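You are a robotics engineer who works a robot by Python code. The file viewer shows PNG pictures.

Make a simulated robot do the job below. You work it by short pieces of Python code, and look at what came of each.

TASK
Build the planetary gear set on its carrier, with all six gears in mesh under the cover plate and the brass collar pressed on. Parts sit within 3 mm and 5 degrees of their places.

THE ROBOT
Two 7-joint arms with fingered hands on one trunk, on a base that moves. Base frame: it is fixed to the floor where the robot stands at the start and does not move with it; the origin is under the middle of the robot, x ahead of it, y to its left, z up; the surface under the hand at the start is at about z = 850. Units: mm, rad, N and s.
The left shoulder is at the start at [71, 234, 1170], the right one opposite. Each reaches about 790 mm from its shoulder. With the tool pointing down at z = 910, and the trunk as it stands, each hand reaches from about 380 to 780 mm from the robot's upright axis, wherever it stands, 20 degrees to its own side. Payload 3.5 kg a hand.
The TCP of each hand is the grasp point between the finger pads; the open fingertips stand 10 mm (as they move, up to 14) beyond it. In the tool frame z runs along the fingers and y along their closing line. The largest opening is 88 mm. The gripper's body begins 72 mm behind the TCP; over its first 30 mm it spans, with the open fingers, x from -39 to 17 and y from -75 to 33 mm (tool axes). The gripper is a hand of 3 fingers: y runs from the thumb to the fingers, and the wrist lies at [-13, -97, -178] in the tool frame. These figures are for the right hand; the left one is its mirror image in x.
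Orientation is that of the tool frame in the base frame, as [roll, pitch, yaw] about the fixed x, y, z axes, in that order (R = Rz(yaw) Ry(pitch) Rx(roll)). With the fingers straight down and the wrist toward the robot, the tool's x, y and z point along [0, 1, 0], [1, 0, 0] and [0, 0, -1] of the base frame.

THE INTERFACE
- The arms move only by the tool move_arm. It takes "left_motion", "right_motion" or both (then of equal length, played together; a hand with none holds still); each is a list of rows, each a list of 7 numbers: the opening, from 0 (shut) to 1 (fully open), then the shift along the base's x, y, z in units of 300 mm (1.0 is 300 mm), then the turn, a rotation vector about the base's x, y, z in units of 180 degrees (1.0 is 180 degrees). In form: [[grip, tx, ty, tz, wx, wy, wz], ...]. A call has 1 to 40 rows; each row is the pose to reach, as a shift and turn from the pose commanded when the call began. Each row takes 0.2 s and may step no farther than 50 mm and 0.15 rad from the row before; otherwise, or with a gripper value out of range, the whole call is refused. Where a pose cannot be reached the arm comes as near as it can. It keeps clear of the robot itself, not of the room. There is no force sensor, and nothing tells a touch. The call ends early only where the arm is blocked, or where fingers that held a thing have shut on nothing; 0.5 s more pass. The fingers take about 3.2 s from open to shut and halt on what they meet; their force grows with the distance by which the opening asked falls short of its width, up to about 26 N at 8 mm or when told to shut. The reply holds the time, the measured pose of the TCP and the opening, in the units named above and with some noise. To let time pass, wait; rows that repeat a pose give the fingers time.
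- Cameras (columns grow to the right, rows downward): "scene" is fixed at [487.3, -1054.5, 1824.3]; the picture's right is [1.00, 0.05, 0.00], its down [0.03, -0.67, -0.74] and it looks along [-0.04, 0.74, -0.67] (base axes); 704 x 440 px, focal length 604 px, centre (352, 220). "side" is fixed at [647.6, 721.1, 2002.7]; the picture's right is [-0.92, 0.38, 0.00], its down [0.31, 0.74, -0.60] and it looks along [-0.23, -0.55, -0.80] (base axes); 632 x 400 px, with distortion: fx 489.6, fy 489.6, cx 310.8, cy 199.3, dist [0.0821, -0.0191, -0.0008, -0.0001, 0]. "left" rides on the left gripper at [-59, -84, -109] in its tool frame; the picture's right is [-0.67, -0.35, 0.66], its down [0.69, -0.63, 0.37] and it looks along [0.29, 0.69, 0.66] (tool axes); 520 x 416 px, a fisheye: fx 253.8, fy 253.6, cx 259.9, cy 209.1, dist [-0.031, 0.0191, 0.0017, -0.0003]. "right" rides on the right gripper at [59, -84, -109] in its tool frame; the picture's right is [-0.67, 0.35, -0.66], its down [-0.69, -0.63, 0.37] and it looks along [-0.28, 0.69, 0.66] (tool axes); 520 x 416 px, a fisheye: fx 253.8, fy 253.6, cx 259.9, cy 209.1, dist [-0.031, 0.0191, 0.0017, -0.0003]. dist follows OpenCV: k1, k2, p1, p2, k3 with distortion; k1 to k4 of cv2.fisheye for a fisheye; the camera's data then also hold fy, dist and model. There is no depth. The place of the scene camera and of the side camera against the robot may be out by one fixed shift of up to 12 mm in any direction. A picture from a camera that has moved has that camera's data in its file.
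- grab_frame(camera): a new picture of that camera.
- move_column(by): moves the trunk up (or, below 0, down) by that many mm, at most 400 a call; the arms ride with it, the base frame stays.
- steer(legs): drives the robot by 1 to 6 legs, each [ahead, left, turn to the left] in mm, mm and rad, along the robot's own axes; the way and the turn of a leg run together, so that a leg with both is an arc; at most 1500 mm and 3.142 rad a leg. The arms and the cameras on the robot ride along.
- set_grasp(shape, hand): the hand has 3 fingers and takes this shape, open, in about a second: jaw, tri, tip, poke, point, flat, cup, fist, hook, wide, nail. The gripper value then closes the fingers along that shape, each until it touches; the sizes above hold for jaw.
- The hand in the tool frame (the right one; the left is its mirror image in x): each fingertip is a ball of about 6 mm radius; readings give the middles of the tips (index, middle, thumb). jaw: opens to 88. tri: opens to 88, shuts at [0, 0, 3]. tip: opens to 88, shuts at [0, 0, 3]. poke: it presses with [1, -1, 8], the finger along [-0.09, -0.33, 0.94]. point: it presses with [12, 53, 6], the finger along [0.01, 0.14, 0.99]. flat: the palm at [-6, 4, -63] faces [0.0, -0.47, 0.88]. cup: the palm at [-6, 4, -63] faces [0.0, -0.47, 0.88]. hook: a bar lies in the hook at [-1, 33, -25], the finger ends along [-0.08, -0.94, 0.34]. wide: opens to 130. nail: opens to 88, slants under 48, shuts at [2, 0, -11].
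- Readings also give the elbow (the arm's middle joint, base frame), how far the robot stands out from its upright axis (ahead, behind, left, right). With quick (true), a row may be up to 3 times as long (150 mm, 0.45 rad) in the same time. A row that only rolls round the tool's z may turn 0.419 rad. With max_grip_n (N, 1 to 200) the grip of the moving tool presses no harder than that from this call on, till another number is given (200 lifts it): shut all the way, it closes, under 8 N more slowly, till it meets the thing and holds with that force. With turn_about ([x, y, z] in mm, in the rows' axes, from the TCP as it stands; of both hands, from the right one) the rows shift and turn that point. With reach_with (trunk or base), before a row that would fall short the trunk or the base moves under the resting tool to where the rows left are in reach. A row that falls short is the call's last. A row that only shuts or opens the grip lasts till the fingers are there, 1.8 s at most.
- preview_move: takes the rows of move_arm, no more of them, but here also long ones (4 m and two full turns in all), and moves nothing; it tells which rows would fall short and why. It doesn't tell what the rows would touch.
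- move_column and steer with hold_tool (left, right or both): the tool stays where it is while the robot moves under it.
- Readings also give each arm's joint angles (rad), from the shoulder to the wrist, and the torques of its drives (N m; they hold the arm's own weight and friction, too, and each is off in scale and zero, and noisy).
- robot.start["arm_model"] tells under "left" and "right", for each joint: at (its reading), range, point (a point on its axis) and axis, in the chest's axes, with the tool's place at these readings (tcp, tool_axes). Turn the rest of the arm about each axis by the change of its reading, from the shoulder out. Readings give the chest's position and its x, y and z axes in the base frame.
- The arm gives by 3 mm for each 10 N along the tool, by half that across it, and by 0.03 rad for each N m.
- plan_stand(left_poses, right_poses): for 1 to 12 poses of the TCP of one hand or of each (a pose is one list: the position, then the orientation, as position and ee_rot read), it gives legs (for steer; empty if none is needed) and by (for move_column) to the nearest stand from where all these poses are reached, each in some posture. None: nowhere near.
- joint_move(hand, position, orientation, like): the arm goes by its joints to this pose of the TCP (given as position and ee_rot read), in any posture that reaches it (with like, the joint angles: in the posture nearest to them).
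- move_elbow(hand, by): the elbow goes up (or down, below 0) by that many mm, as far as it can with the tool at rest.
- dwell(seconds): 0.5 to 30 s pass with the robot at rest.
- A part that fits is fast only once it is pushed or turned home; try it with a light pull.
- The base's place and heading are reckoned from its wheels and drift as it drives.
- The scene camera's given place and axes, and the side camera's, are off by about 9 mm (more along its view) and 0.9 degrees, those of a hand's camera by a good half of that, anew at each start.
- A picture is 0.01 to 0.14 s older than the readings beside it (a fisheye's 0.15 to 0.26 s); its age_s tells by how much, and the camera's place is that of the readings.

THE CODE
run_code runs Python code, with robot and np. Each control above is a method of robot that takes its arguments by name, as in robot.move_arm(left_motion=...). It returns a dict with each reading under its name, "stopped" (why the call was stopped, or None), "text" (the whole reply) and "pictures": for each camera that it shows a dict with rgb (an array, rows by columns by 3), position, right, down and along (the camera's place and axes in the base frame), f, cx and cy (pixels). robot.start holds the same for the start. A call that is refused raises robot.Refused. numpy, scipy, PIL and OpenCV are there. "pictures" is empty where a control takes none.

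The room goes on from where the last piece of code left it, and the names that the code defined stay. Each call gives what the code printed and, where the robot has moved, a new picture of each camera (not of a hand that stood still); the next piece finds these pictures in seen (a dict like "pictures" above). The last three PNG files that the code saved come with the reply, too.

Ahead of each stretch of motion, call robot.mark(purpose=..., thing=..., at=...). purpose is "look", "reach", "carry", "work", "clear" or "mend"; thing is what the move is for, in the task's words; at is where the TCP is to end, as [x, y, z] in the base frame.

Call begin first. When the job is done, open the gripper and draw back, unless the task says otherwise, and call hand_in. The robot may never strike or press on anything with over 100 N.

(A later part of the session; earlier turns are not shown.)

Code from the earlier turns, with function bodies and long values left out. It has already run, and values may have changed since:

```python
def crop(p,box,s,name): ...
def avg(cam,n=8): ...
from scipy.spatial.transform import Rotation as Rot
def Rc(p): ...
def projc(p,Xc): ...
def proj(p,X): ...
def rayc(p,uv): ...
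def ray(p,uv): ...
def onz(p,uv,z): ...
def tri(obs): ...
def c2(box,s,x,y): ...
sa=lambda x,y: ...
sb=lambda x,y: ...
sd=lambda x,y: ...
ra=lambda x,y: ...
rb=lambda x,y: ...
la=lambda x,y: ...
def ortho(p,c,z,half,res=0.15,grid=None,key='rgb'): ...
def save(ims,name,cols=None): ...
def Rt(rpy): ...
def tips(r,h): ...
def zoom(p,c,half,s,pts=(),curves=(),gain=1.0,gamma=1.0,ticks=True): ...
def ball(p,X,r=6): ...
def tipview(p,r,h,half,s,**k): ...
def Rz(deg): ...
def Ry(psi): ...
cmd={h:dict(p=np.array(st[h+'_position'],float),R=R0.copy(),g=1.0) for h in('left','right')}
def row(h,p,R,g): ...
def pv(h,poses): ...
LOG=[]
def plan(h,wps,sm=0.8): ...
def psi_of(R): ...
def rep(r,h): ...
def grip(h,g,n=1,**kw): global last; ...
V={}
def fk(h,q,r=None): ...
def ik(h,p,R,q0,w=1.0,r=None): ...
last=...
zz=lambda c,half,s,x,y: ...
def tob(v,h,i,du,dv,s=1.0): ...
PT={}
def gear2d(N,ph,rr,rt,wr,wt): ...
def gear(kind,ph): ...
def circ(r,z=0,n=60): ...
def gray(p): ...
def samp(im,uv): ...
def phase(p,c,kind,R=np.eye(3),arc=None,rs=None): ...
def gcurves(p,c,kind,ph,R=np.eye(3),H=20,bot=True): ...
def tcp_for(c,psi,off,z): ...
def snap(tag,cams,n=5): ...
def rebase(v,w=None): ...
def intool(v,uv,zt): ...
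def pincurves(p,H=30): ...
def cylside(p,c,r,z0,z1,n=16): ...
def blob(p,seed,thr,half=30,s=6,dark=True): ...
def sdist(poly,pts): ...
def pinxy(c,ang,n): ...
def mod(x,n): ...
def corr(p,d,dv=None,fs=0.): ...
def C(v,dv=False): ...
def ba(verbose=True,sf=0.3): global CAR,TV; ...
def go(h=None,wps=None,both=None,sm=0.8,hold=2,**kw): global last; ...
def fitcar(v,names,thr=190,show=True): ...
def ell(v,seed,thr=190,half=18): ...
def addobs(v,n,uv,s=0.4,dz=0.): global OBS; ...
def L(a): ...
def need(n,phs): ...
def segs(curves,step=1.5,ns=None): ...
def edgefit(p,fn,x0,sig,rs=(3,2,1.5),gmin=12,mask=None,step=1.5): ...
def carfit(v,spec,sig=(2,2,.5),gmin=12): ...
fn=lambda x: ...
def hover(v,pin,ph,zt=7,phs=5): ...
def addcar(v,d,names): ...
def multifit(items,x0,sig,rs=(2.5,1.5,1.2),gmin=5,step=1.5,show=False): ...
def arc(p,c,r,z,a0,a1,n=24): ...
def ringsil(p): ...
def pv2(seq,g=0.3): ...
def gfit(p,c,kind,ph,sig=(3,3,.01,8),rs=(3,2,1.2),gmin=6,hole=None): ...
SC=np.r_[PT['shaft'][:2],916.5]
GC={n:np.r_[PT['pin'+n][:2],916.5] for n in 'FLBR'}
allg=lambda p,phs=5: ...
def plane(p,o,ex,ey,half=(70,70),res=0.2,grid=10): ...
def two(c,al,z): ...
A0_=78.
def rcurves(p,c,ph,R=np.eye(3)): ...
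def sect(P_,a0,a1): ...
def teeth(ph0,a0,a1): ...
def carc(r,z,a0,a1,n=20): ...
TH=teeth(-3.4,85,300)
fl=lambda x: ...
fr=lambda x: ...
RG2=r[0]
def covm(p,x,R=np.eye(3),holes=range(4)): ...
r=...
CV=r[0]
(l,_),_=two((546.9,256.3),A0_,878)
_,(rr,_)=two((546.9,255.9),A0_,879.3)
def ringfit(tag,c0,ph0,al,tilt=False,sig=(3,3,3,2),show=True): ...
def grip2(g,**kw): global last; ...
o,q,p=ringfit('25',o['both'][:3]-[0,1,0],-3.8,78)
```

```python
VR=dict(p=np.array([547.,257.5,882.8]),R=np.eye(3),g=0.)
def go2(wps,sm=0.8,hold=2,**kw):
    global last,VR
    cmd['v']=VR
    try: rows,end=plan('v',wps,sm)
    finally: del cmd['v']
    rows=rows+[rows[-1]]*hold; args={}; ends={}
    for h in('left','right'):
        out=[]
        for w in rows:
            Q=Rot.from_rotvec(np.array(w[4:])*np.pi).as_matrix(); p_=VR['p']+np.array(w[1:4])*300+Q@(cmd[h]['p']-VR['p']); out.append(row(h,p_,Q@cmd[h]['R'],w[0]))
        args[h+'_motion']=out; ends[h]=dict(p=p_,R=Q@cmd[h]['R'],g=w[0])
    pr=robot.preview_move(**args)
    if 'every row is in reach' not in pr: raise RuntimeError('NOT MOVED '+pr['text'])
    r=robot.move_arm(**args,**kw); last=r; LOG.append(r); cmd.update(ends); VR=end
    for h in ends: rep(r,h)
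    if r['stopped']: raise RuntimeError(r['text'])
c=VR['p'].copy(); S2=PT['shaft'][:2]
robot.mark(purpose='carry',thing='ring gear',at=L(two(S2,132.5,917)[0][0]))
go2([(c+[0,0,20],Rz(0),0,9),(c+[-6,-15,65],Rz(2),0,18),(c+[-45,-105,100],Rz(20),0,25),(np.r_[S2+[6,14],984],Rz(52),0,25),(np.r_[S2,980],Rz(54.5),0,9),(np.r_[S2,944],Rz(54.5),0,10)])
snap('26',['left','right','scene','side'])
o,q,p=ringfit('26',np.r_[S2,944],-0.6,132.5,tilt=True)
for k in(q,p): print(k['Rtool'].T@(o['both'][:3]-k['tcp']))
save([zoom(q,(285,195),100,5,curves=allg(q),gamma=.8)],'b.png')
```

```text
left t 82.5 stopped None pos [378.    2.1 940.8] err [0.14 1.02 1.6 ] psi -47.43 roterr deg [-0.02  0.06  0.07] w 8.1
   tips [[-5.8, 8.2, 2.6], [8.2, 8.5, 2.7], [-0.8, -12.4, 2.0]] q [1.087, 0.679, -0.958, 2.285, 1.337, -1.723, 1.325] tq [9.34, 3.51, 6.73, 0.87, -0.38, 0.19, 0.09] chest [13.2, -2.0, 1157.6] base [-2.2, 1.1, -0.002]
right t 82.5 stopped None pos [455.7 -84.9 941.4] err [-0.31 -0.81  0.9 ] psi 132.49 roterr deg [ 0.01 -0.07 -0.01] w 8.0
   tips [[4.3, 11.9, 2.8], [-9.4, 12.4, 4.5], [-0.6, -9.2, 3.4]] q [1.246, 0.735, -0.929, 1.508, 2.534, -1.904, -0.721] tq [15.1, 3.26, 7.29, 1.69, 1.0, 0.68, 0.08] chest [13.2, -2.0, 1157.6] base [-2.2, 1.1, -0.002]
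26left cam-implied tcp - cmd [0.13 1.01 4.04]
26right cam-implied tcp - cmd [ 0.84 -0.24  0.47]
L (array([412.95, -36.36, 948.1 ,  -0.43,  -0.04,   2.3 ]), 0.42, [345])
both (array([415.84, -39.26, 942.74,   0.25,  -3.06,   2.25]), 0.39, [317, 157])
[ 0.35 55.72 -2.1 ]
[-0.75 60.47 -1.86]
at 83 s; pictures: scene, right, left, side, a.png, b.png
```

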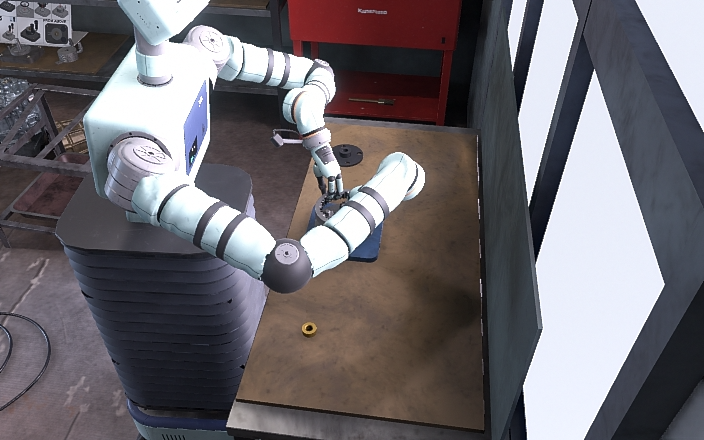

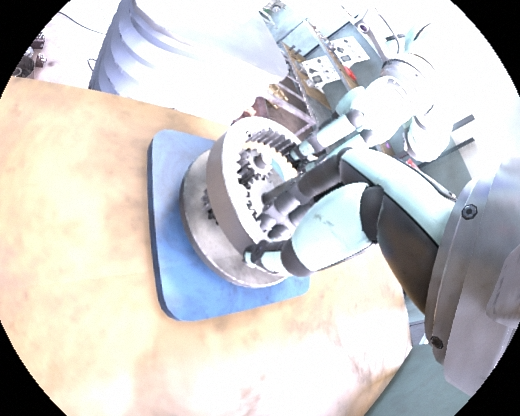

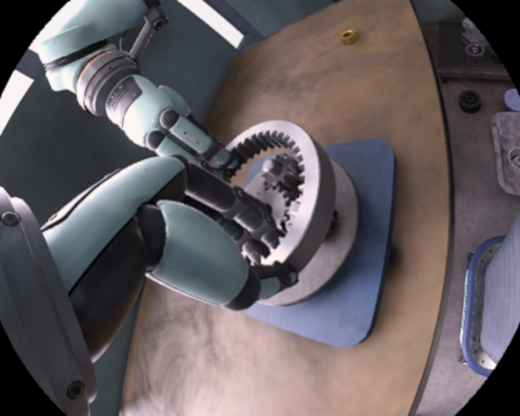

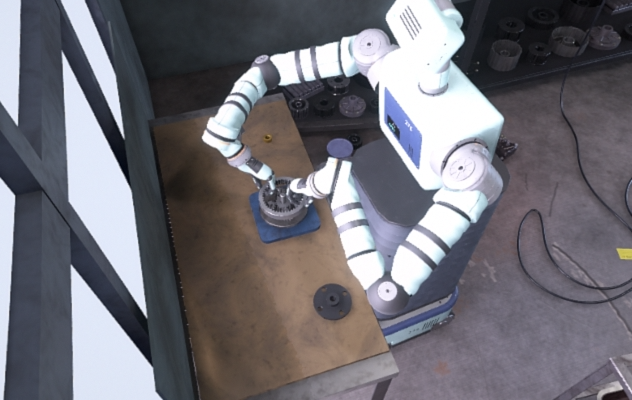

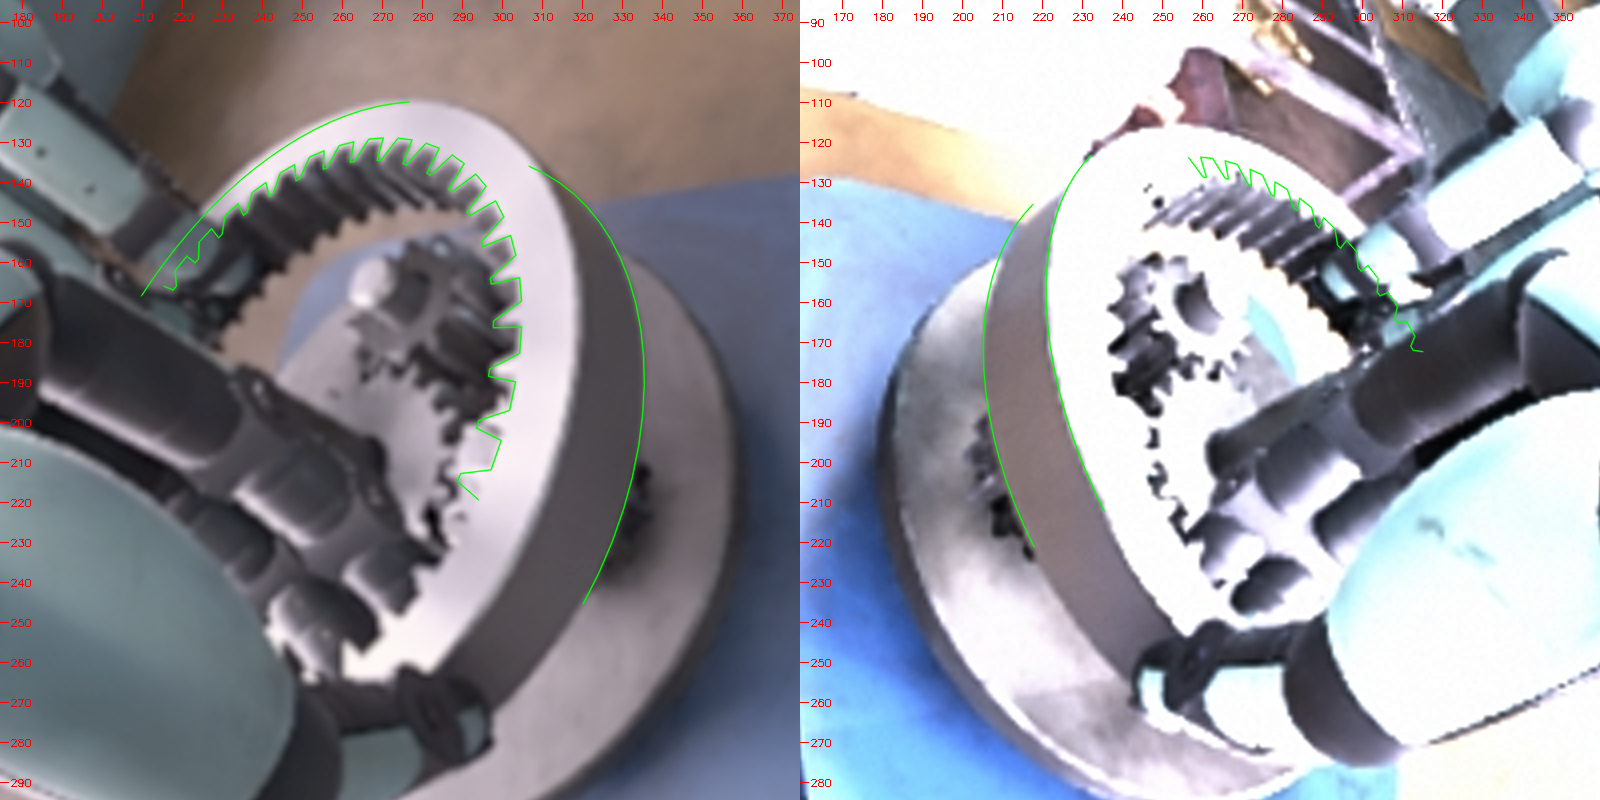

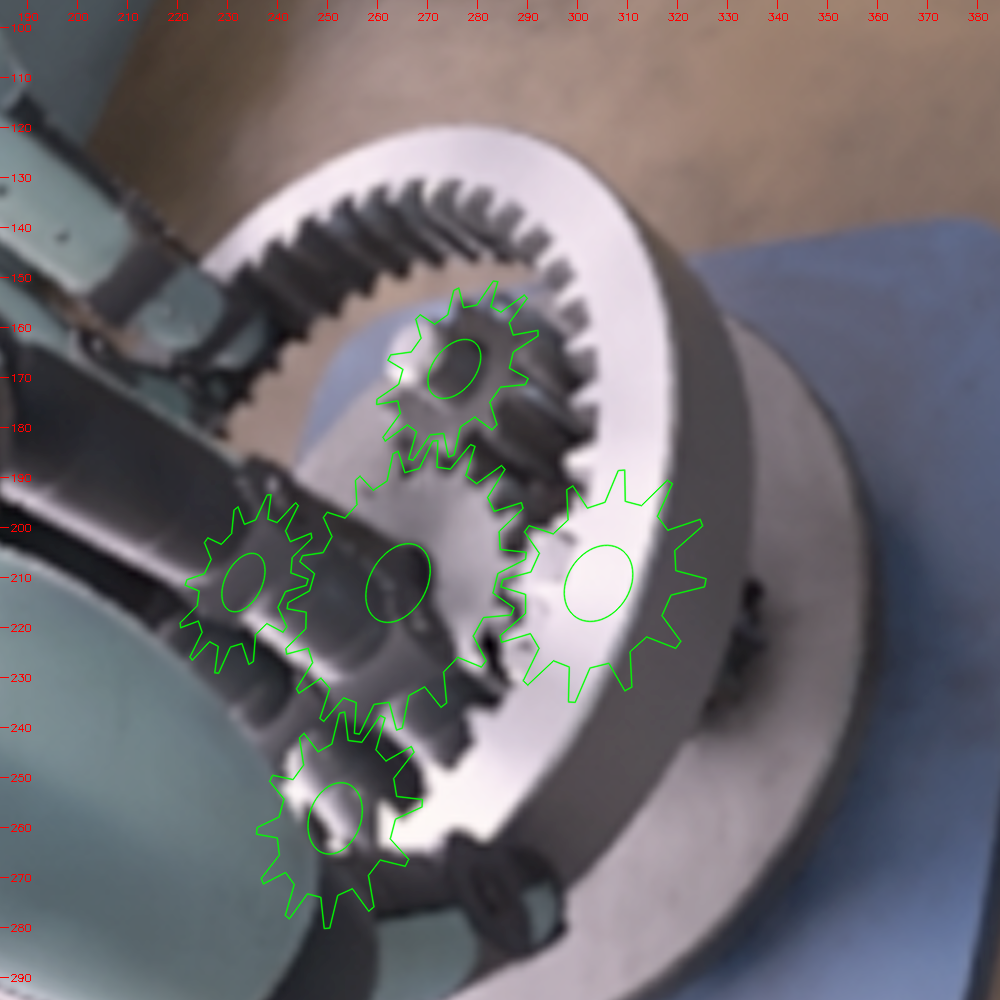

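```python
ZD=PT['pinF'][2]-30.3; DC=np.r_[PT['shaft'][:2],ZD]; SC=np.r_[PT['shaft'][:2],916.5]; GC={n:np.r_[PT['pin'+n][:2],916.5] for n in 'FLBR'}
PH=dict(F=-4.5,L=10.8,B=-6.6,R=10.2,S=6.0)
# carrier geometry from the clear left pictures
for v in('21left','22left'):
    k=C(v)
    fn=lambda x:[proj(k,GC[n]+x[:3]+gear('pl',PH[n])) for n in 'BR']+[proj(k,SC+x[:3]+gear('sun',6))]+[proj(k,DC+x[:3]+carc(x[3],x[4],100,310,40))]
    print(v,edgefit(k,fn,[0,0,0,66.5,0],[2,2,2,1,1],rs=(3,2,1.5,1.2),gmin=5))
q=C('26left'); p=C('26right'); sd_=C('26side')
fq=lambda x:[proj(q,GC['R']+x[:3]+gear('pl',x[3])),proj(q,DC+x[:3]+carc(66.7,-.5,95,225,30)),proj(q,SC+x[:3]+sect(gear('sun',6),150,290))]
fp=lambda x:[proj(p,GC['B']+x[:3]+gear('pl',x[3])),proj(p,DC+x[:3]+carc(66.7,-.5,215,360,30)),proj(p,SC+x[:3]+sect(gear('sun',6),140,290))]
rq=edgefit(q,fq,[0,0,0,10],[2,2,.5,3],gmin=4); rp=edgefit(p,fp,[0,0,0,-6.5],[2,2,.5,3],gmin=8); print(rq,rp)
save([zoom(q,(295,225),90,4,curves=fq(rq[0]),gamma=.8),zoom(p,(240,215),90,4,curves=fp(rp[0]),gamma=1.6)],'a.png')
save([zoom(sd_,(283,203),36,12),zoom(V['26scene'],(340,212),36,12)],'b.png')
```

```text
21left (array([ 0.19, -0.25,  1.19, 66.92, -0.77]), 0.2, 808, 831)
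22left (array([ 0.03, -0.52,  0.91, 66.9 , -0.51]), 0.3, 961, 1004)
(array([-0.95,  2.17,  0.45, 10.22]), 0.35, 298, 319) (array([ 2.39, -0.18,  1.95, -7.21]), 0.33, 262, 307)
at 83 s; pictures: a.png, b.png
```

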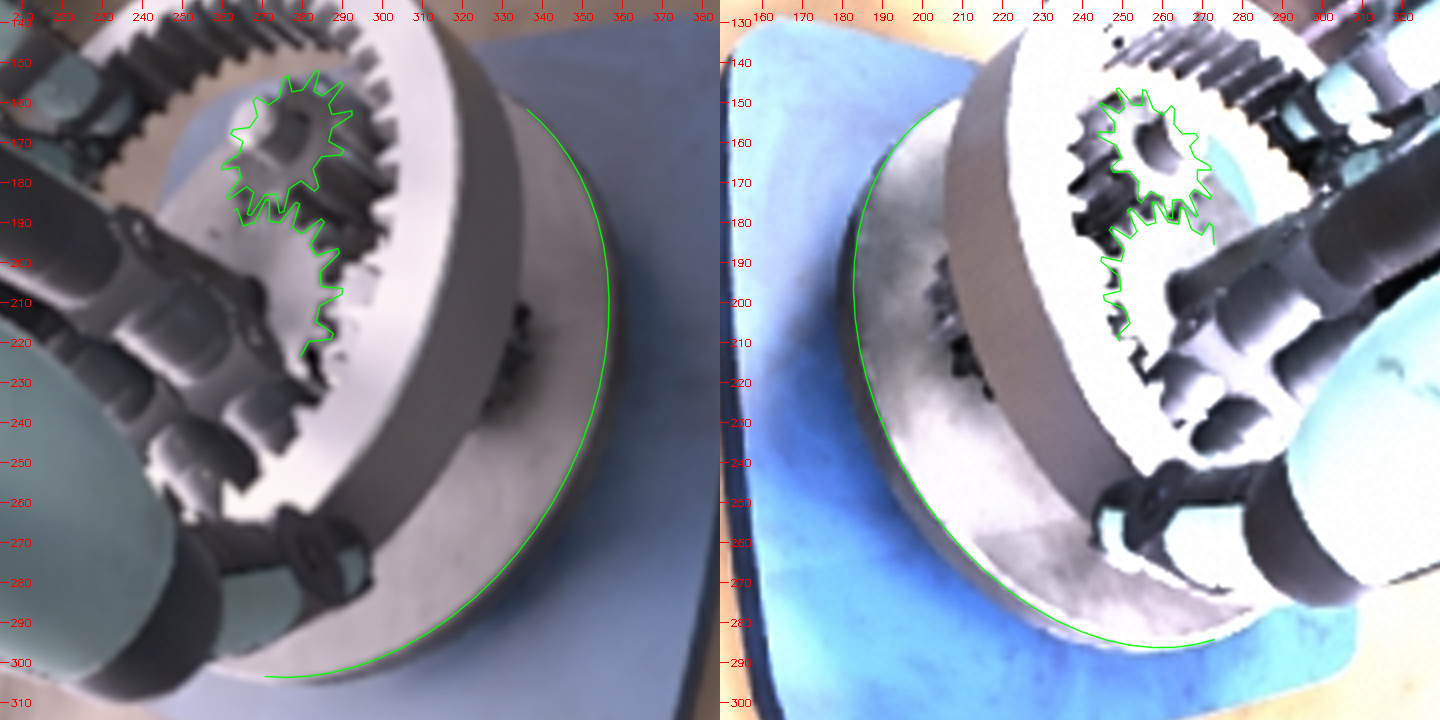

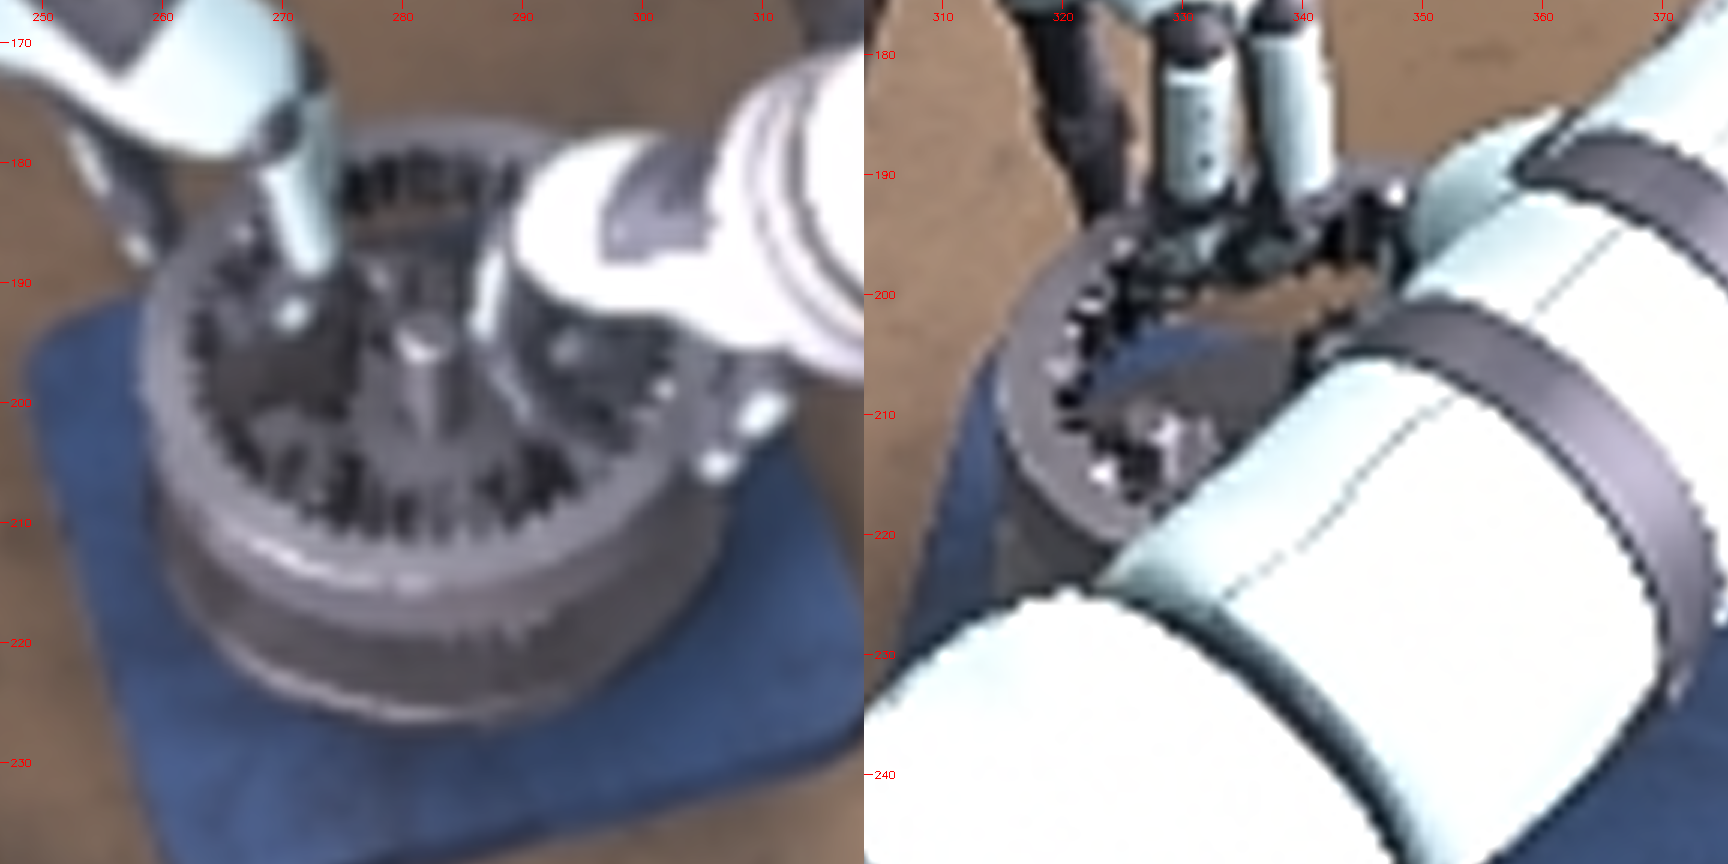

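```python
ZG=917.3; SC[2]=ZG
for n in GC: GC[n][2]=ZG
DC[2]=896.8
def teeth2(ph0,a0,a1,rr,rt):
    g=gear2d(42,ph0,rr,rt,2.1,0.55)[:-1].reshape(-1,4,3); a=(ph0+np.arange(42)*360/42-a0)%360; k=np.where(a<=a1-a0)[0]; return g[k[np.argsort(a[k])]].reshape(-1,3)
def joint(tag,x0,sig,rs=(2.5,2,1.5,1.2)):
    q=C(tag+'left'); p=C(tag+'right'); sd_=C(tag+'side'); sc_=C(tag+'scene')
    # x: c(3), ph, tx, ty, Ro, zb, rr, rt, dq(3), dp(3)
    Rr=lambda x:Rot.from_rotvec(np.radians([x[4],x[5],0])).as_matrix()
    W=lambda x,P_:x[:3]+P_@Rr(x).T
    TT=lambda x,a0,a1:W(x,teeth2(-0.5,a0,a1,x[8],x[9])@Rz(x[3]+.5).T)
    fq=lambda x:[proj(q,P_+x[10:13]) for P_ in[TT(x,150,310),W(x,carc(x[6]-.8,0,255,315)),W(x,carc(x[6],-1,145,235)),W(x,carc(x[6],x[7],150,225)),GC['R']+gear('pl',10.2),DC+carc(66.9,0,95,225,30),SC+sect(gear('sun',6),170,290)]]
    fp=lambda x:[proj(p,P_+x[13:16]) for P_ in[W(x,carc(x[6]-.4,0,145,200)),W(x,carc(x[6],-1.4,225,300)),W(x,carc(x[6],x[7],225,295)),GC['B']+gear('pl',-6.8),DC+carc(66.9,0,215,360,30),SC+sect(gear('sun',6),160,270)]]
    fs=lambda x:[proj(sd_,P_) for P_ in[W(x,carc(x[6]-.8,0,230,270,8)),W(x,carc(x[6]-.5,-.5,320,345,8)),W(x,carc(x[6],x[7],0,115,16)),TT(x,345,470)]]
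    fc=lambda x:[proj(sc_,W(x,carc(x[6]-.5,-.5,150,230,14)))]
    it=[(q,fq),(p,fp),(sd_,fs),(sc_,fc)]
    r=multifit(it,x0,sig,rs=rs,gmin=4); print(r); x=r[0]
    save([zoom(q,(285,200),100,4,curves=fq(x),gamma=.8),zoom(p,(250,200),100,4,curves=fp(x),gamma=1.6),zoom(sd_,(283,203),33,12,curves=fs(x)),zoom(sc_,(335,212),33,12,curves=fc(x))],'a.png',2)
    return x
J=joint('26',[416,-39.5,944,-0.3,-2,2,64.3,-19,55,50.6,0,0,0,0,0,0],[3,3,3,2,3,3,.5,1,.5,.5]+[.25]*6)
```

```text
(array([416.  , -40.66, 945.32,  -0.24,  -1.33,   1.83,  63.94, -19.97,  54.62,  50.67,  -0.74,   2.01,  -0.39,   2.12,   0.42,   0.55]), 0.3, [701, 412, 103, 17])
at 83 s; pictures: a.png
```

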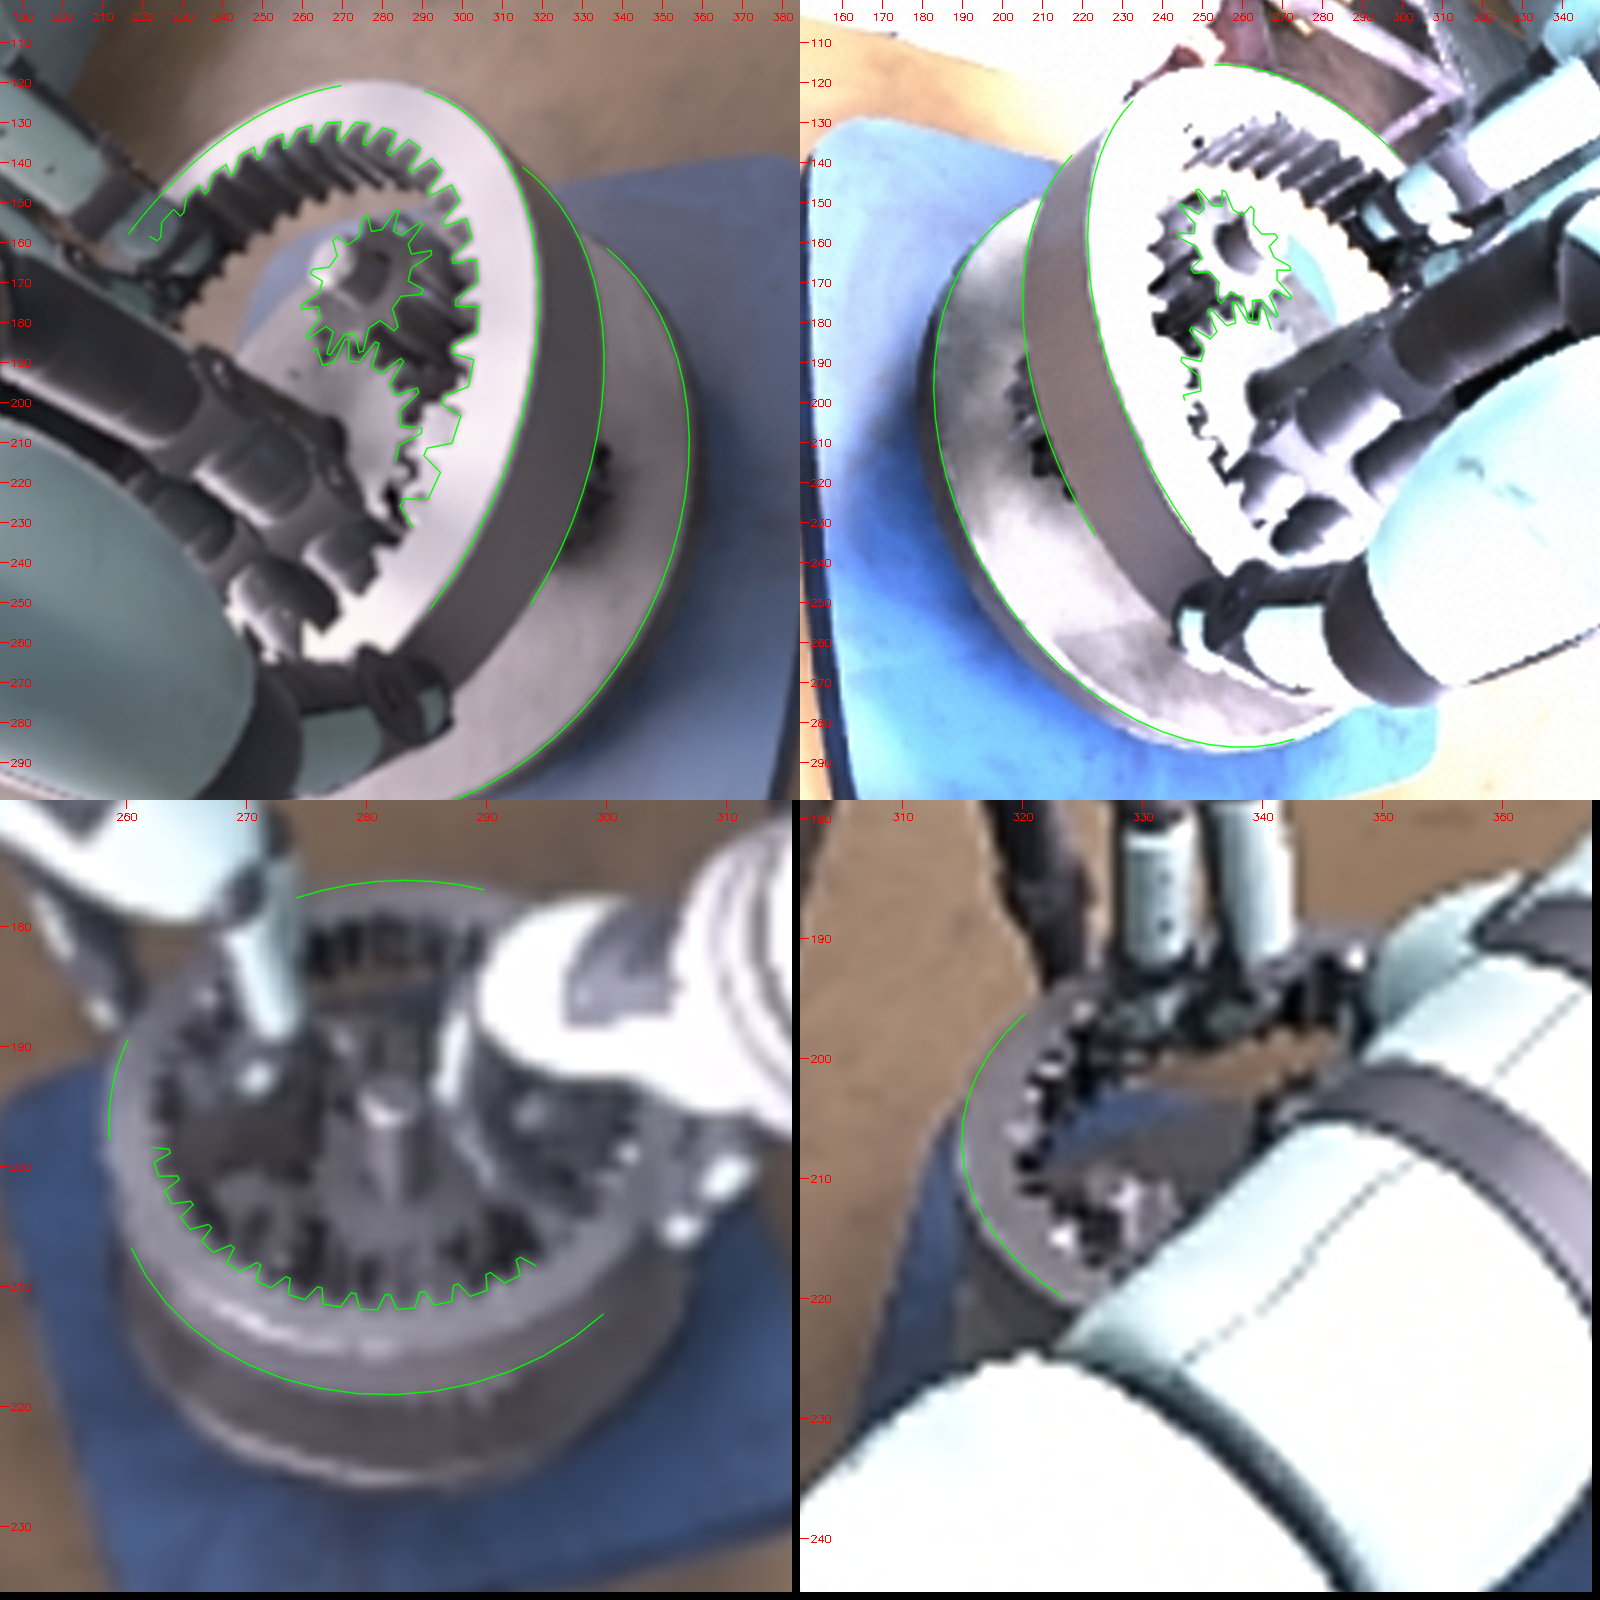

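```python
VR['p']=np.array([416.3,-40.,945.3])
Qc=Rz(-0.35)@Rot.from_rotvec(np.radians([1.33,-1.83,0])).as_matrix()@VR['R']; c=VR['p']+[0.5,0.65,0]
go2([(c+[0,0,-4],Qc,0,2.2),(c+[0,0,-14.3],Qc,0,2.6)],sm=0.5)
snap('27',['left','right','scene','side'])
J2=joint('27',np.r_[416.5,-40,931.5,-0.6,0,0,J[6:]],[3,3,3,2,3,3,.05,.05,.05,.05]+[.25]*6,rs=(3.5,3,2.5,2,1.5,1.2))
```

```text
left t 84.4 stopped None pos [379.9   3.4 926.3] err [1.09 1.29 1.67] psi -48.00 roterr deg [-0.04  0.21 -0.15] w 8.0
   tips [[-5.8, 8.2, 2.6], [8.2, 8.5, 2.7], [-0.8, -12.4, 2.0]] q [1.049, 0.66, -0.979, 2.276, 1.271, -1.733, 1.295] tq [8.89, 2.35, 6.33, 0.38, -0.44, 0.13, 0.12] chest [12.7, -2.1, 1158.1] base [-2.2, 1.1, -0.002]
right t 84.4 stopped None pos [456.3 -83.9 927.7] err [-0.09 -0.33  1.25] psi 132.37 roterr deg [-0.26  0.02  0.21] w 8.0
   tips [[4.3, 11.9, 2.8], [-9.4, 12.4, 4.5], [-0.6, -9.2, 3.4]] q [1.201, 0.731, -0.909, 1.525, 2.468, -1.866, -0.761] tq [14.74, 3.79, 7.52, 1.84, 0.8, 0.79, 0.09] chest [12.7, -2.1, 1158.1] base [-2.2, 1.1, -0.002]
27left cam-implied tcp - cmd [0.74 2.1  3.47]
27right cam-implied tcp - cmd [ 0.81 -0.39  2.09]
(array([417.55, -38.78, 930.74,  -0.49,  -1.26,   0.78,  63.75, -19.94,  54.5 ,  50.67,  -2.  ,   1.88,   0.62,   1.87,  -1.44,   1.63]), 0.32, [679, 434, 103, 17])
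at 84 s; pictures: scene, right, left, side, a.png
```

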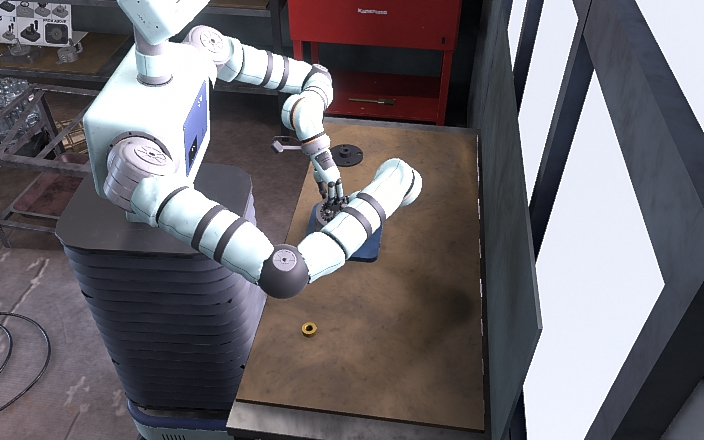

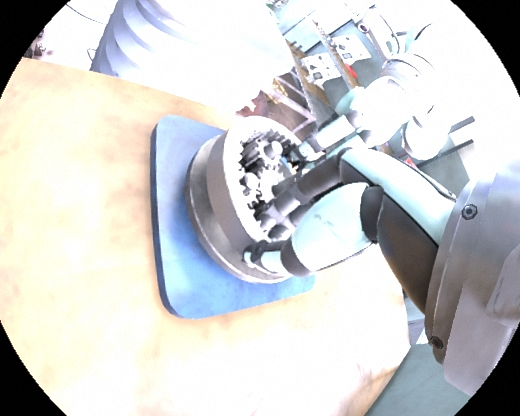

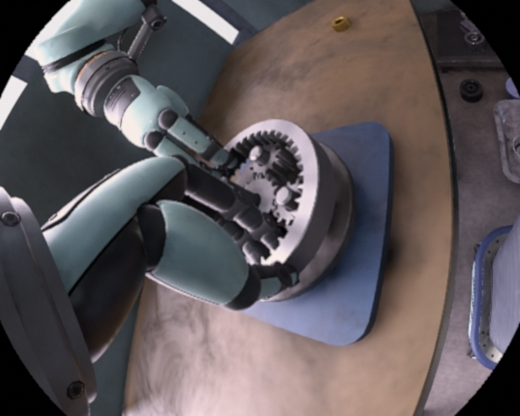

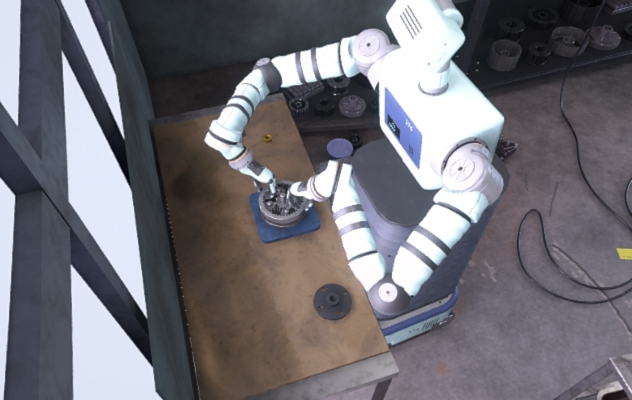

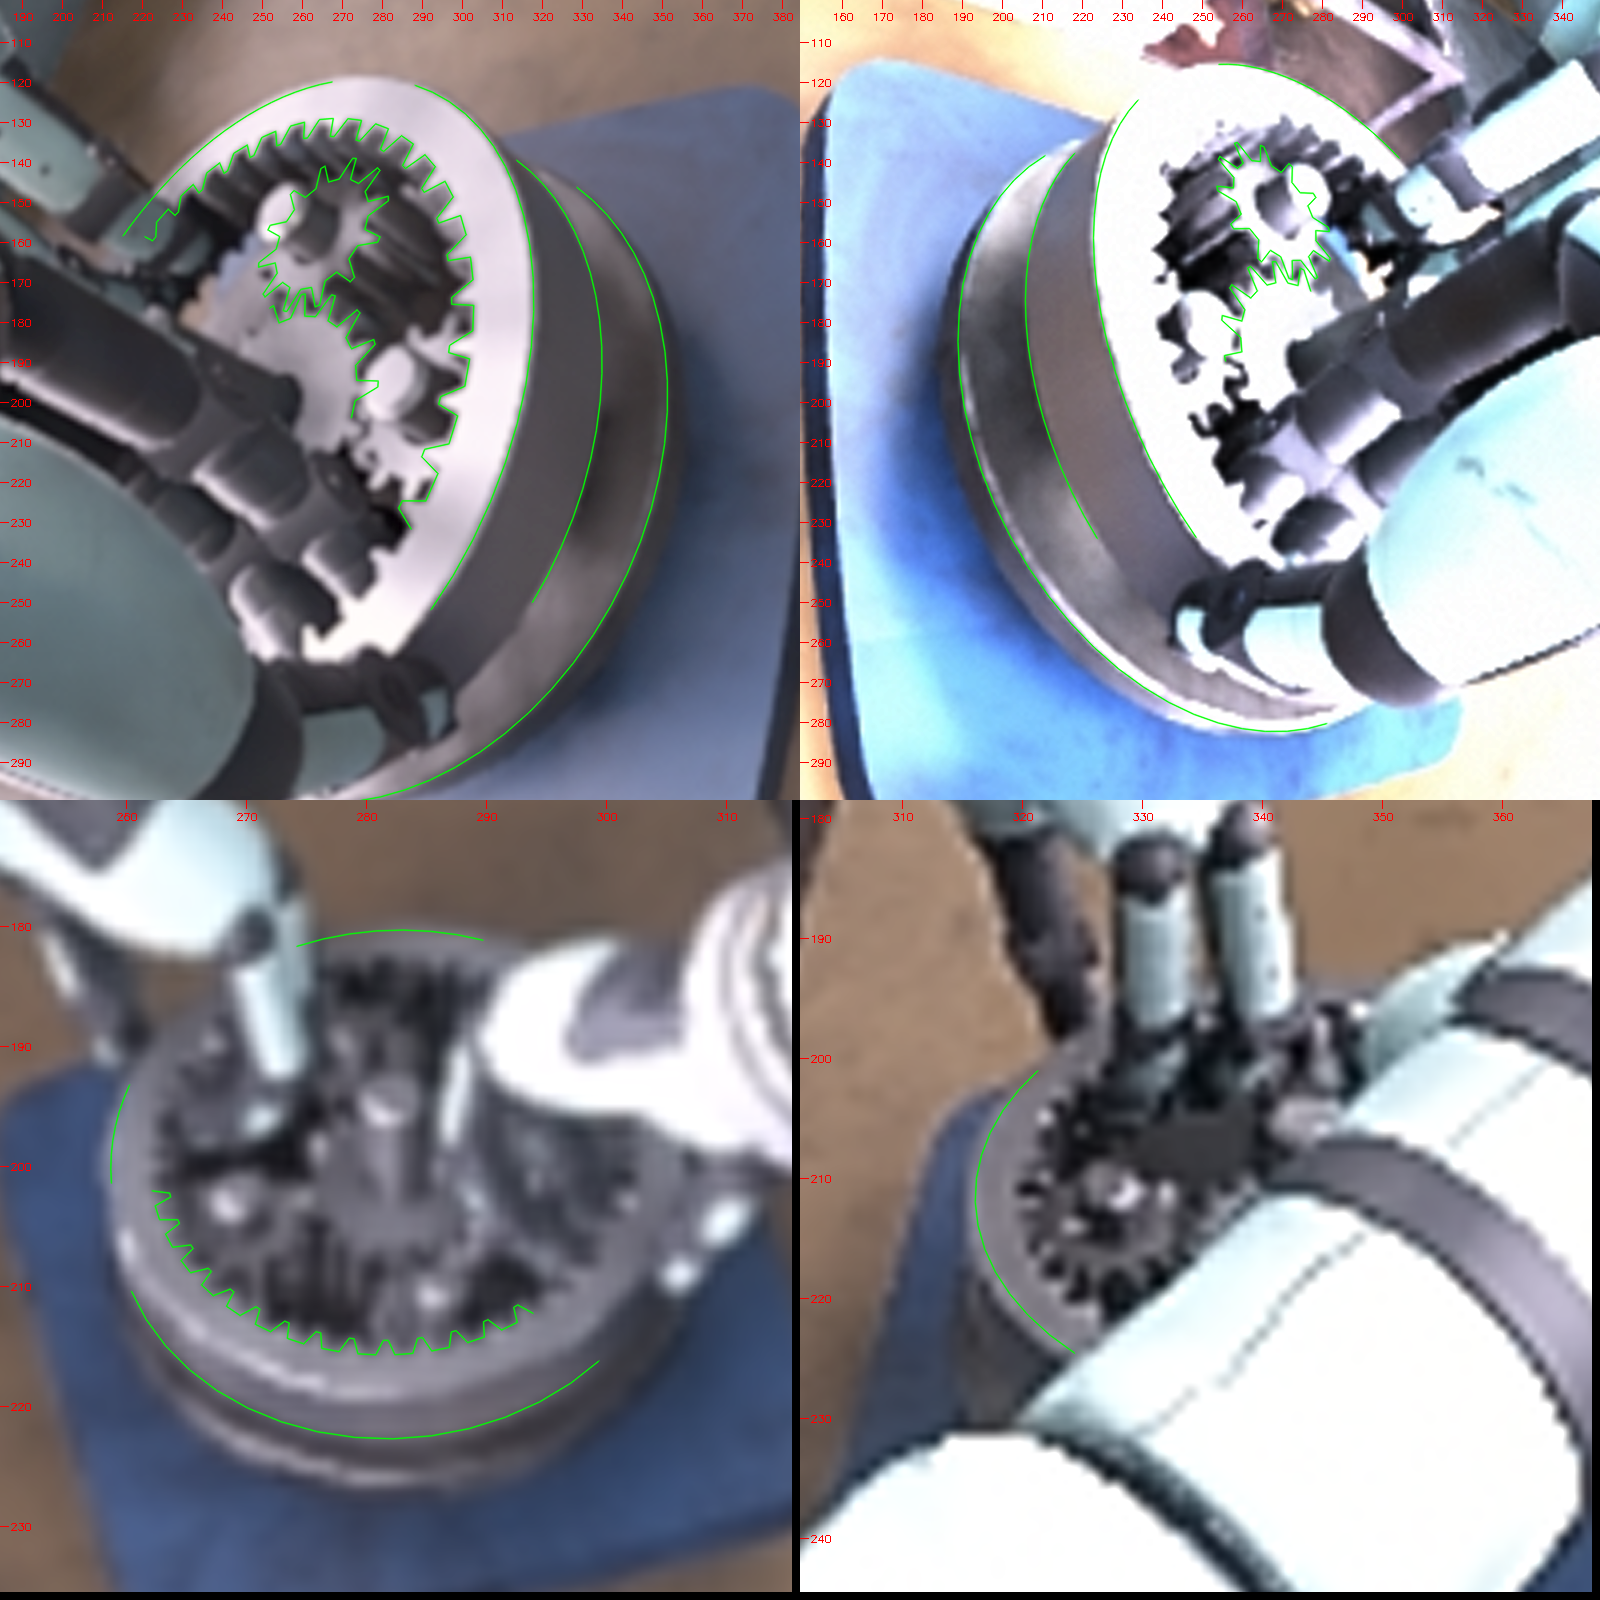

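```python
Qc=Rot.from_rotvec(np.radians([0.8,-0.5,0])).as_matrix()@VR['R']; c=VR['p']+[-0.7,-0.8,-8.5]
go2([(c,Qc,0,3)],sm=0.5,hold=0)
robot.mark(purpose='clear',thing='ring gear',at=L(cmd['left']['p']+[0,0,55]))
grip2(0.22)
snap('28',['left','right','scene','side'])
J3=joint('28',np.r_[416.5,-40,917.3,-0.6,0,0,J2[6:]],[3,3,3,2,3,3,.05,.05,.05,.05]+[.25]*6,rs=(3.5,3,2.5,2,1.5,1.2))
```

```text
left t 85.6 stopped None pos [379.3   3.2 917.8] err [1.14 1.81 1.42] psi -48.06 roterr deg [ 0.22 -0.03 -0.19] w 7.6
   tips [[-5.8, 8.2, 2.6], [8.2, 8.5, 2.7], [-0.8, -12.4, 2.0]] q [1.042, 0.649, -1.002, 2.272, 1.241, -1.745, 1.297] tq [8.75, 3.21, 6.73, 0.48, -0.42, -0.13, 0.11] chest [13.0, -2.2, 1158.1] base [-2.2, 1.1, -0.002]
right t 85.6 stopped None pos [455.6 -84.7 916.9] err [-0.13 -0.39 -0.78] psi 132.26 roterr deg [-0.03 -0.02  0.12] w 8.5
   tips [[4.3, 11.9, 2.8], [-9.8, 12.5, 4.6], [-0.7, -9.7, 2.5]] q [1.168, 0.73, -0.895, 1.538, 2.435, -1.841, -0.789] tq [13.92, 4.34, 7.41, 2.24, 0.78, 0.62, 0.11] chest [13.0, -2.2, 1158.1] base [-2.2, 1.1, -0.002]
left t 86.9 stopped None pos [379.7   2.6 918.4] err [1.54 1.21 2.02] psi -47.88 roterr deg [ 0.22 -0.03 -0.02] w 17.5
   tips [[-6.3, 14.6, 4.3], [7.0, 14.5, 2.9], [-0.6, -17.4, 3.1]] q [1.042, 0.648, -1.002, 2.269, 1.237, -1.744, 1.295] tq [8.07, 3.67, 5.06, 0.32, -0.09, -0.1, 0.07] chest [12.5, -0.3, 1157.8] base [-2.2, 1.1, -0.002]
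right t 86.9 stopped None pos [455.8 -84.6 917.3] err [ 0.07 -0.29 -0.38] psi 132.03 roterr deg [ 0.1   0.02 -0.11] w 16.8
   tips [[4.1, 15.4, 2.7], [-10.2, 18.0, 2.6], [-1.3, -13.9, 3.3]] q [1.169, 0.728, -0.895, 1.532, 2.435, -1.843, -0.791] tq [12.87, 3.81, 6.16, 1.66, 0.44, 0.37, 0.02] chest [12.5, -0.3, 1157.8] base [-2.2, 1.1, -0.002]
28left cam-implied tcp - cmd [0.5  0.42 4.08]
28right cam-implied tcp - cmd [0.25 0.6  0.61]
(array([417.36, -39.01, 917.94,  -0.01,   0.36,   0.51,  63.74, -23.98,  54.49,  50.69,  -2.76,   1.93,   1.6 ,   0.78,  -1.59,   0.92]), 0.32, [673, 398, 93, 15])
at 89 s; pictures: scene, right, left, side, a.png
```

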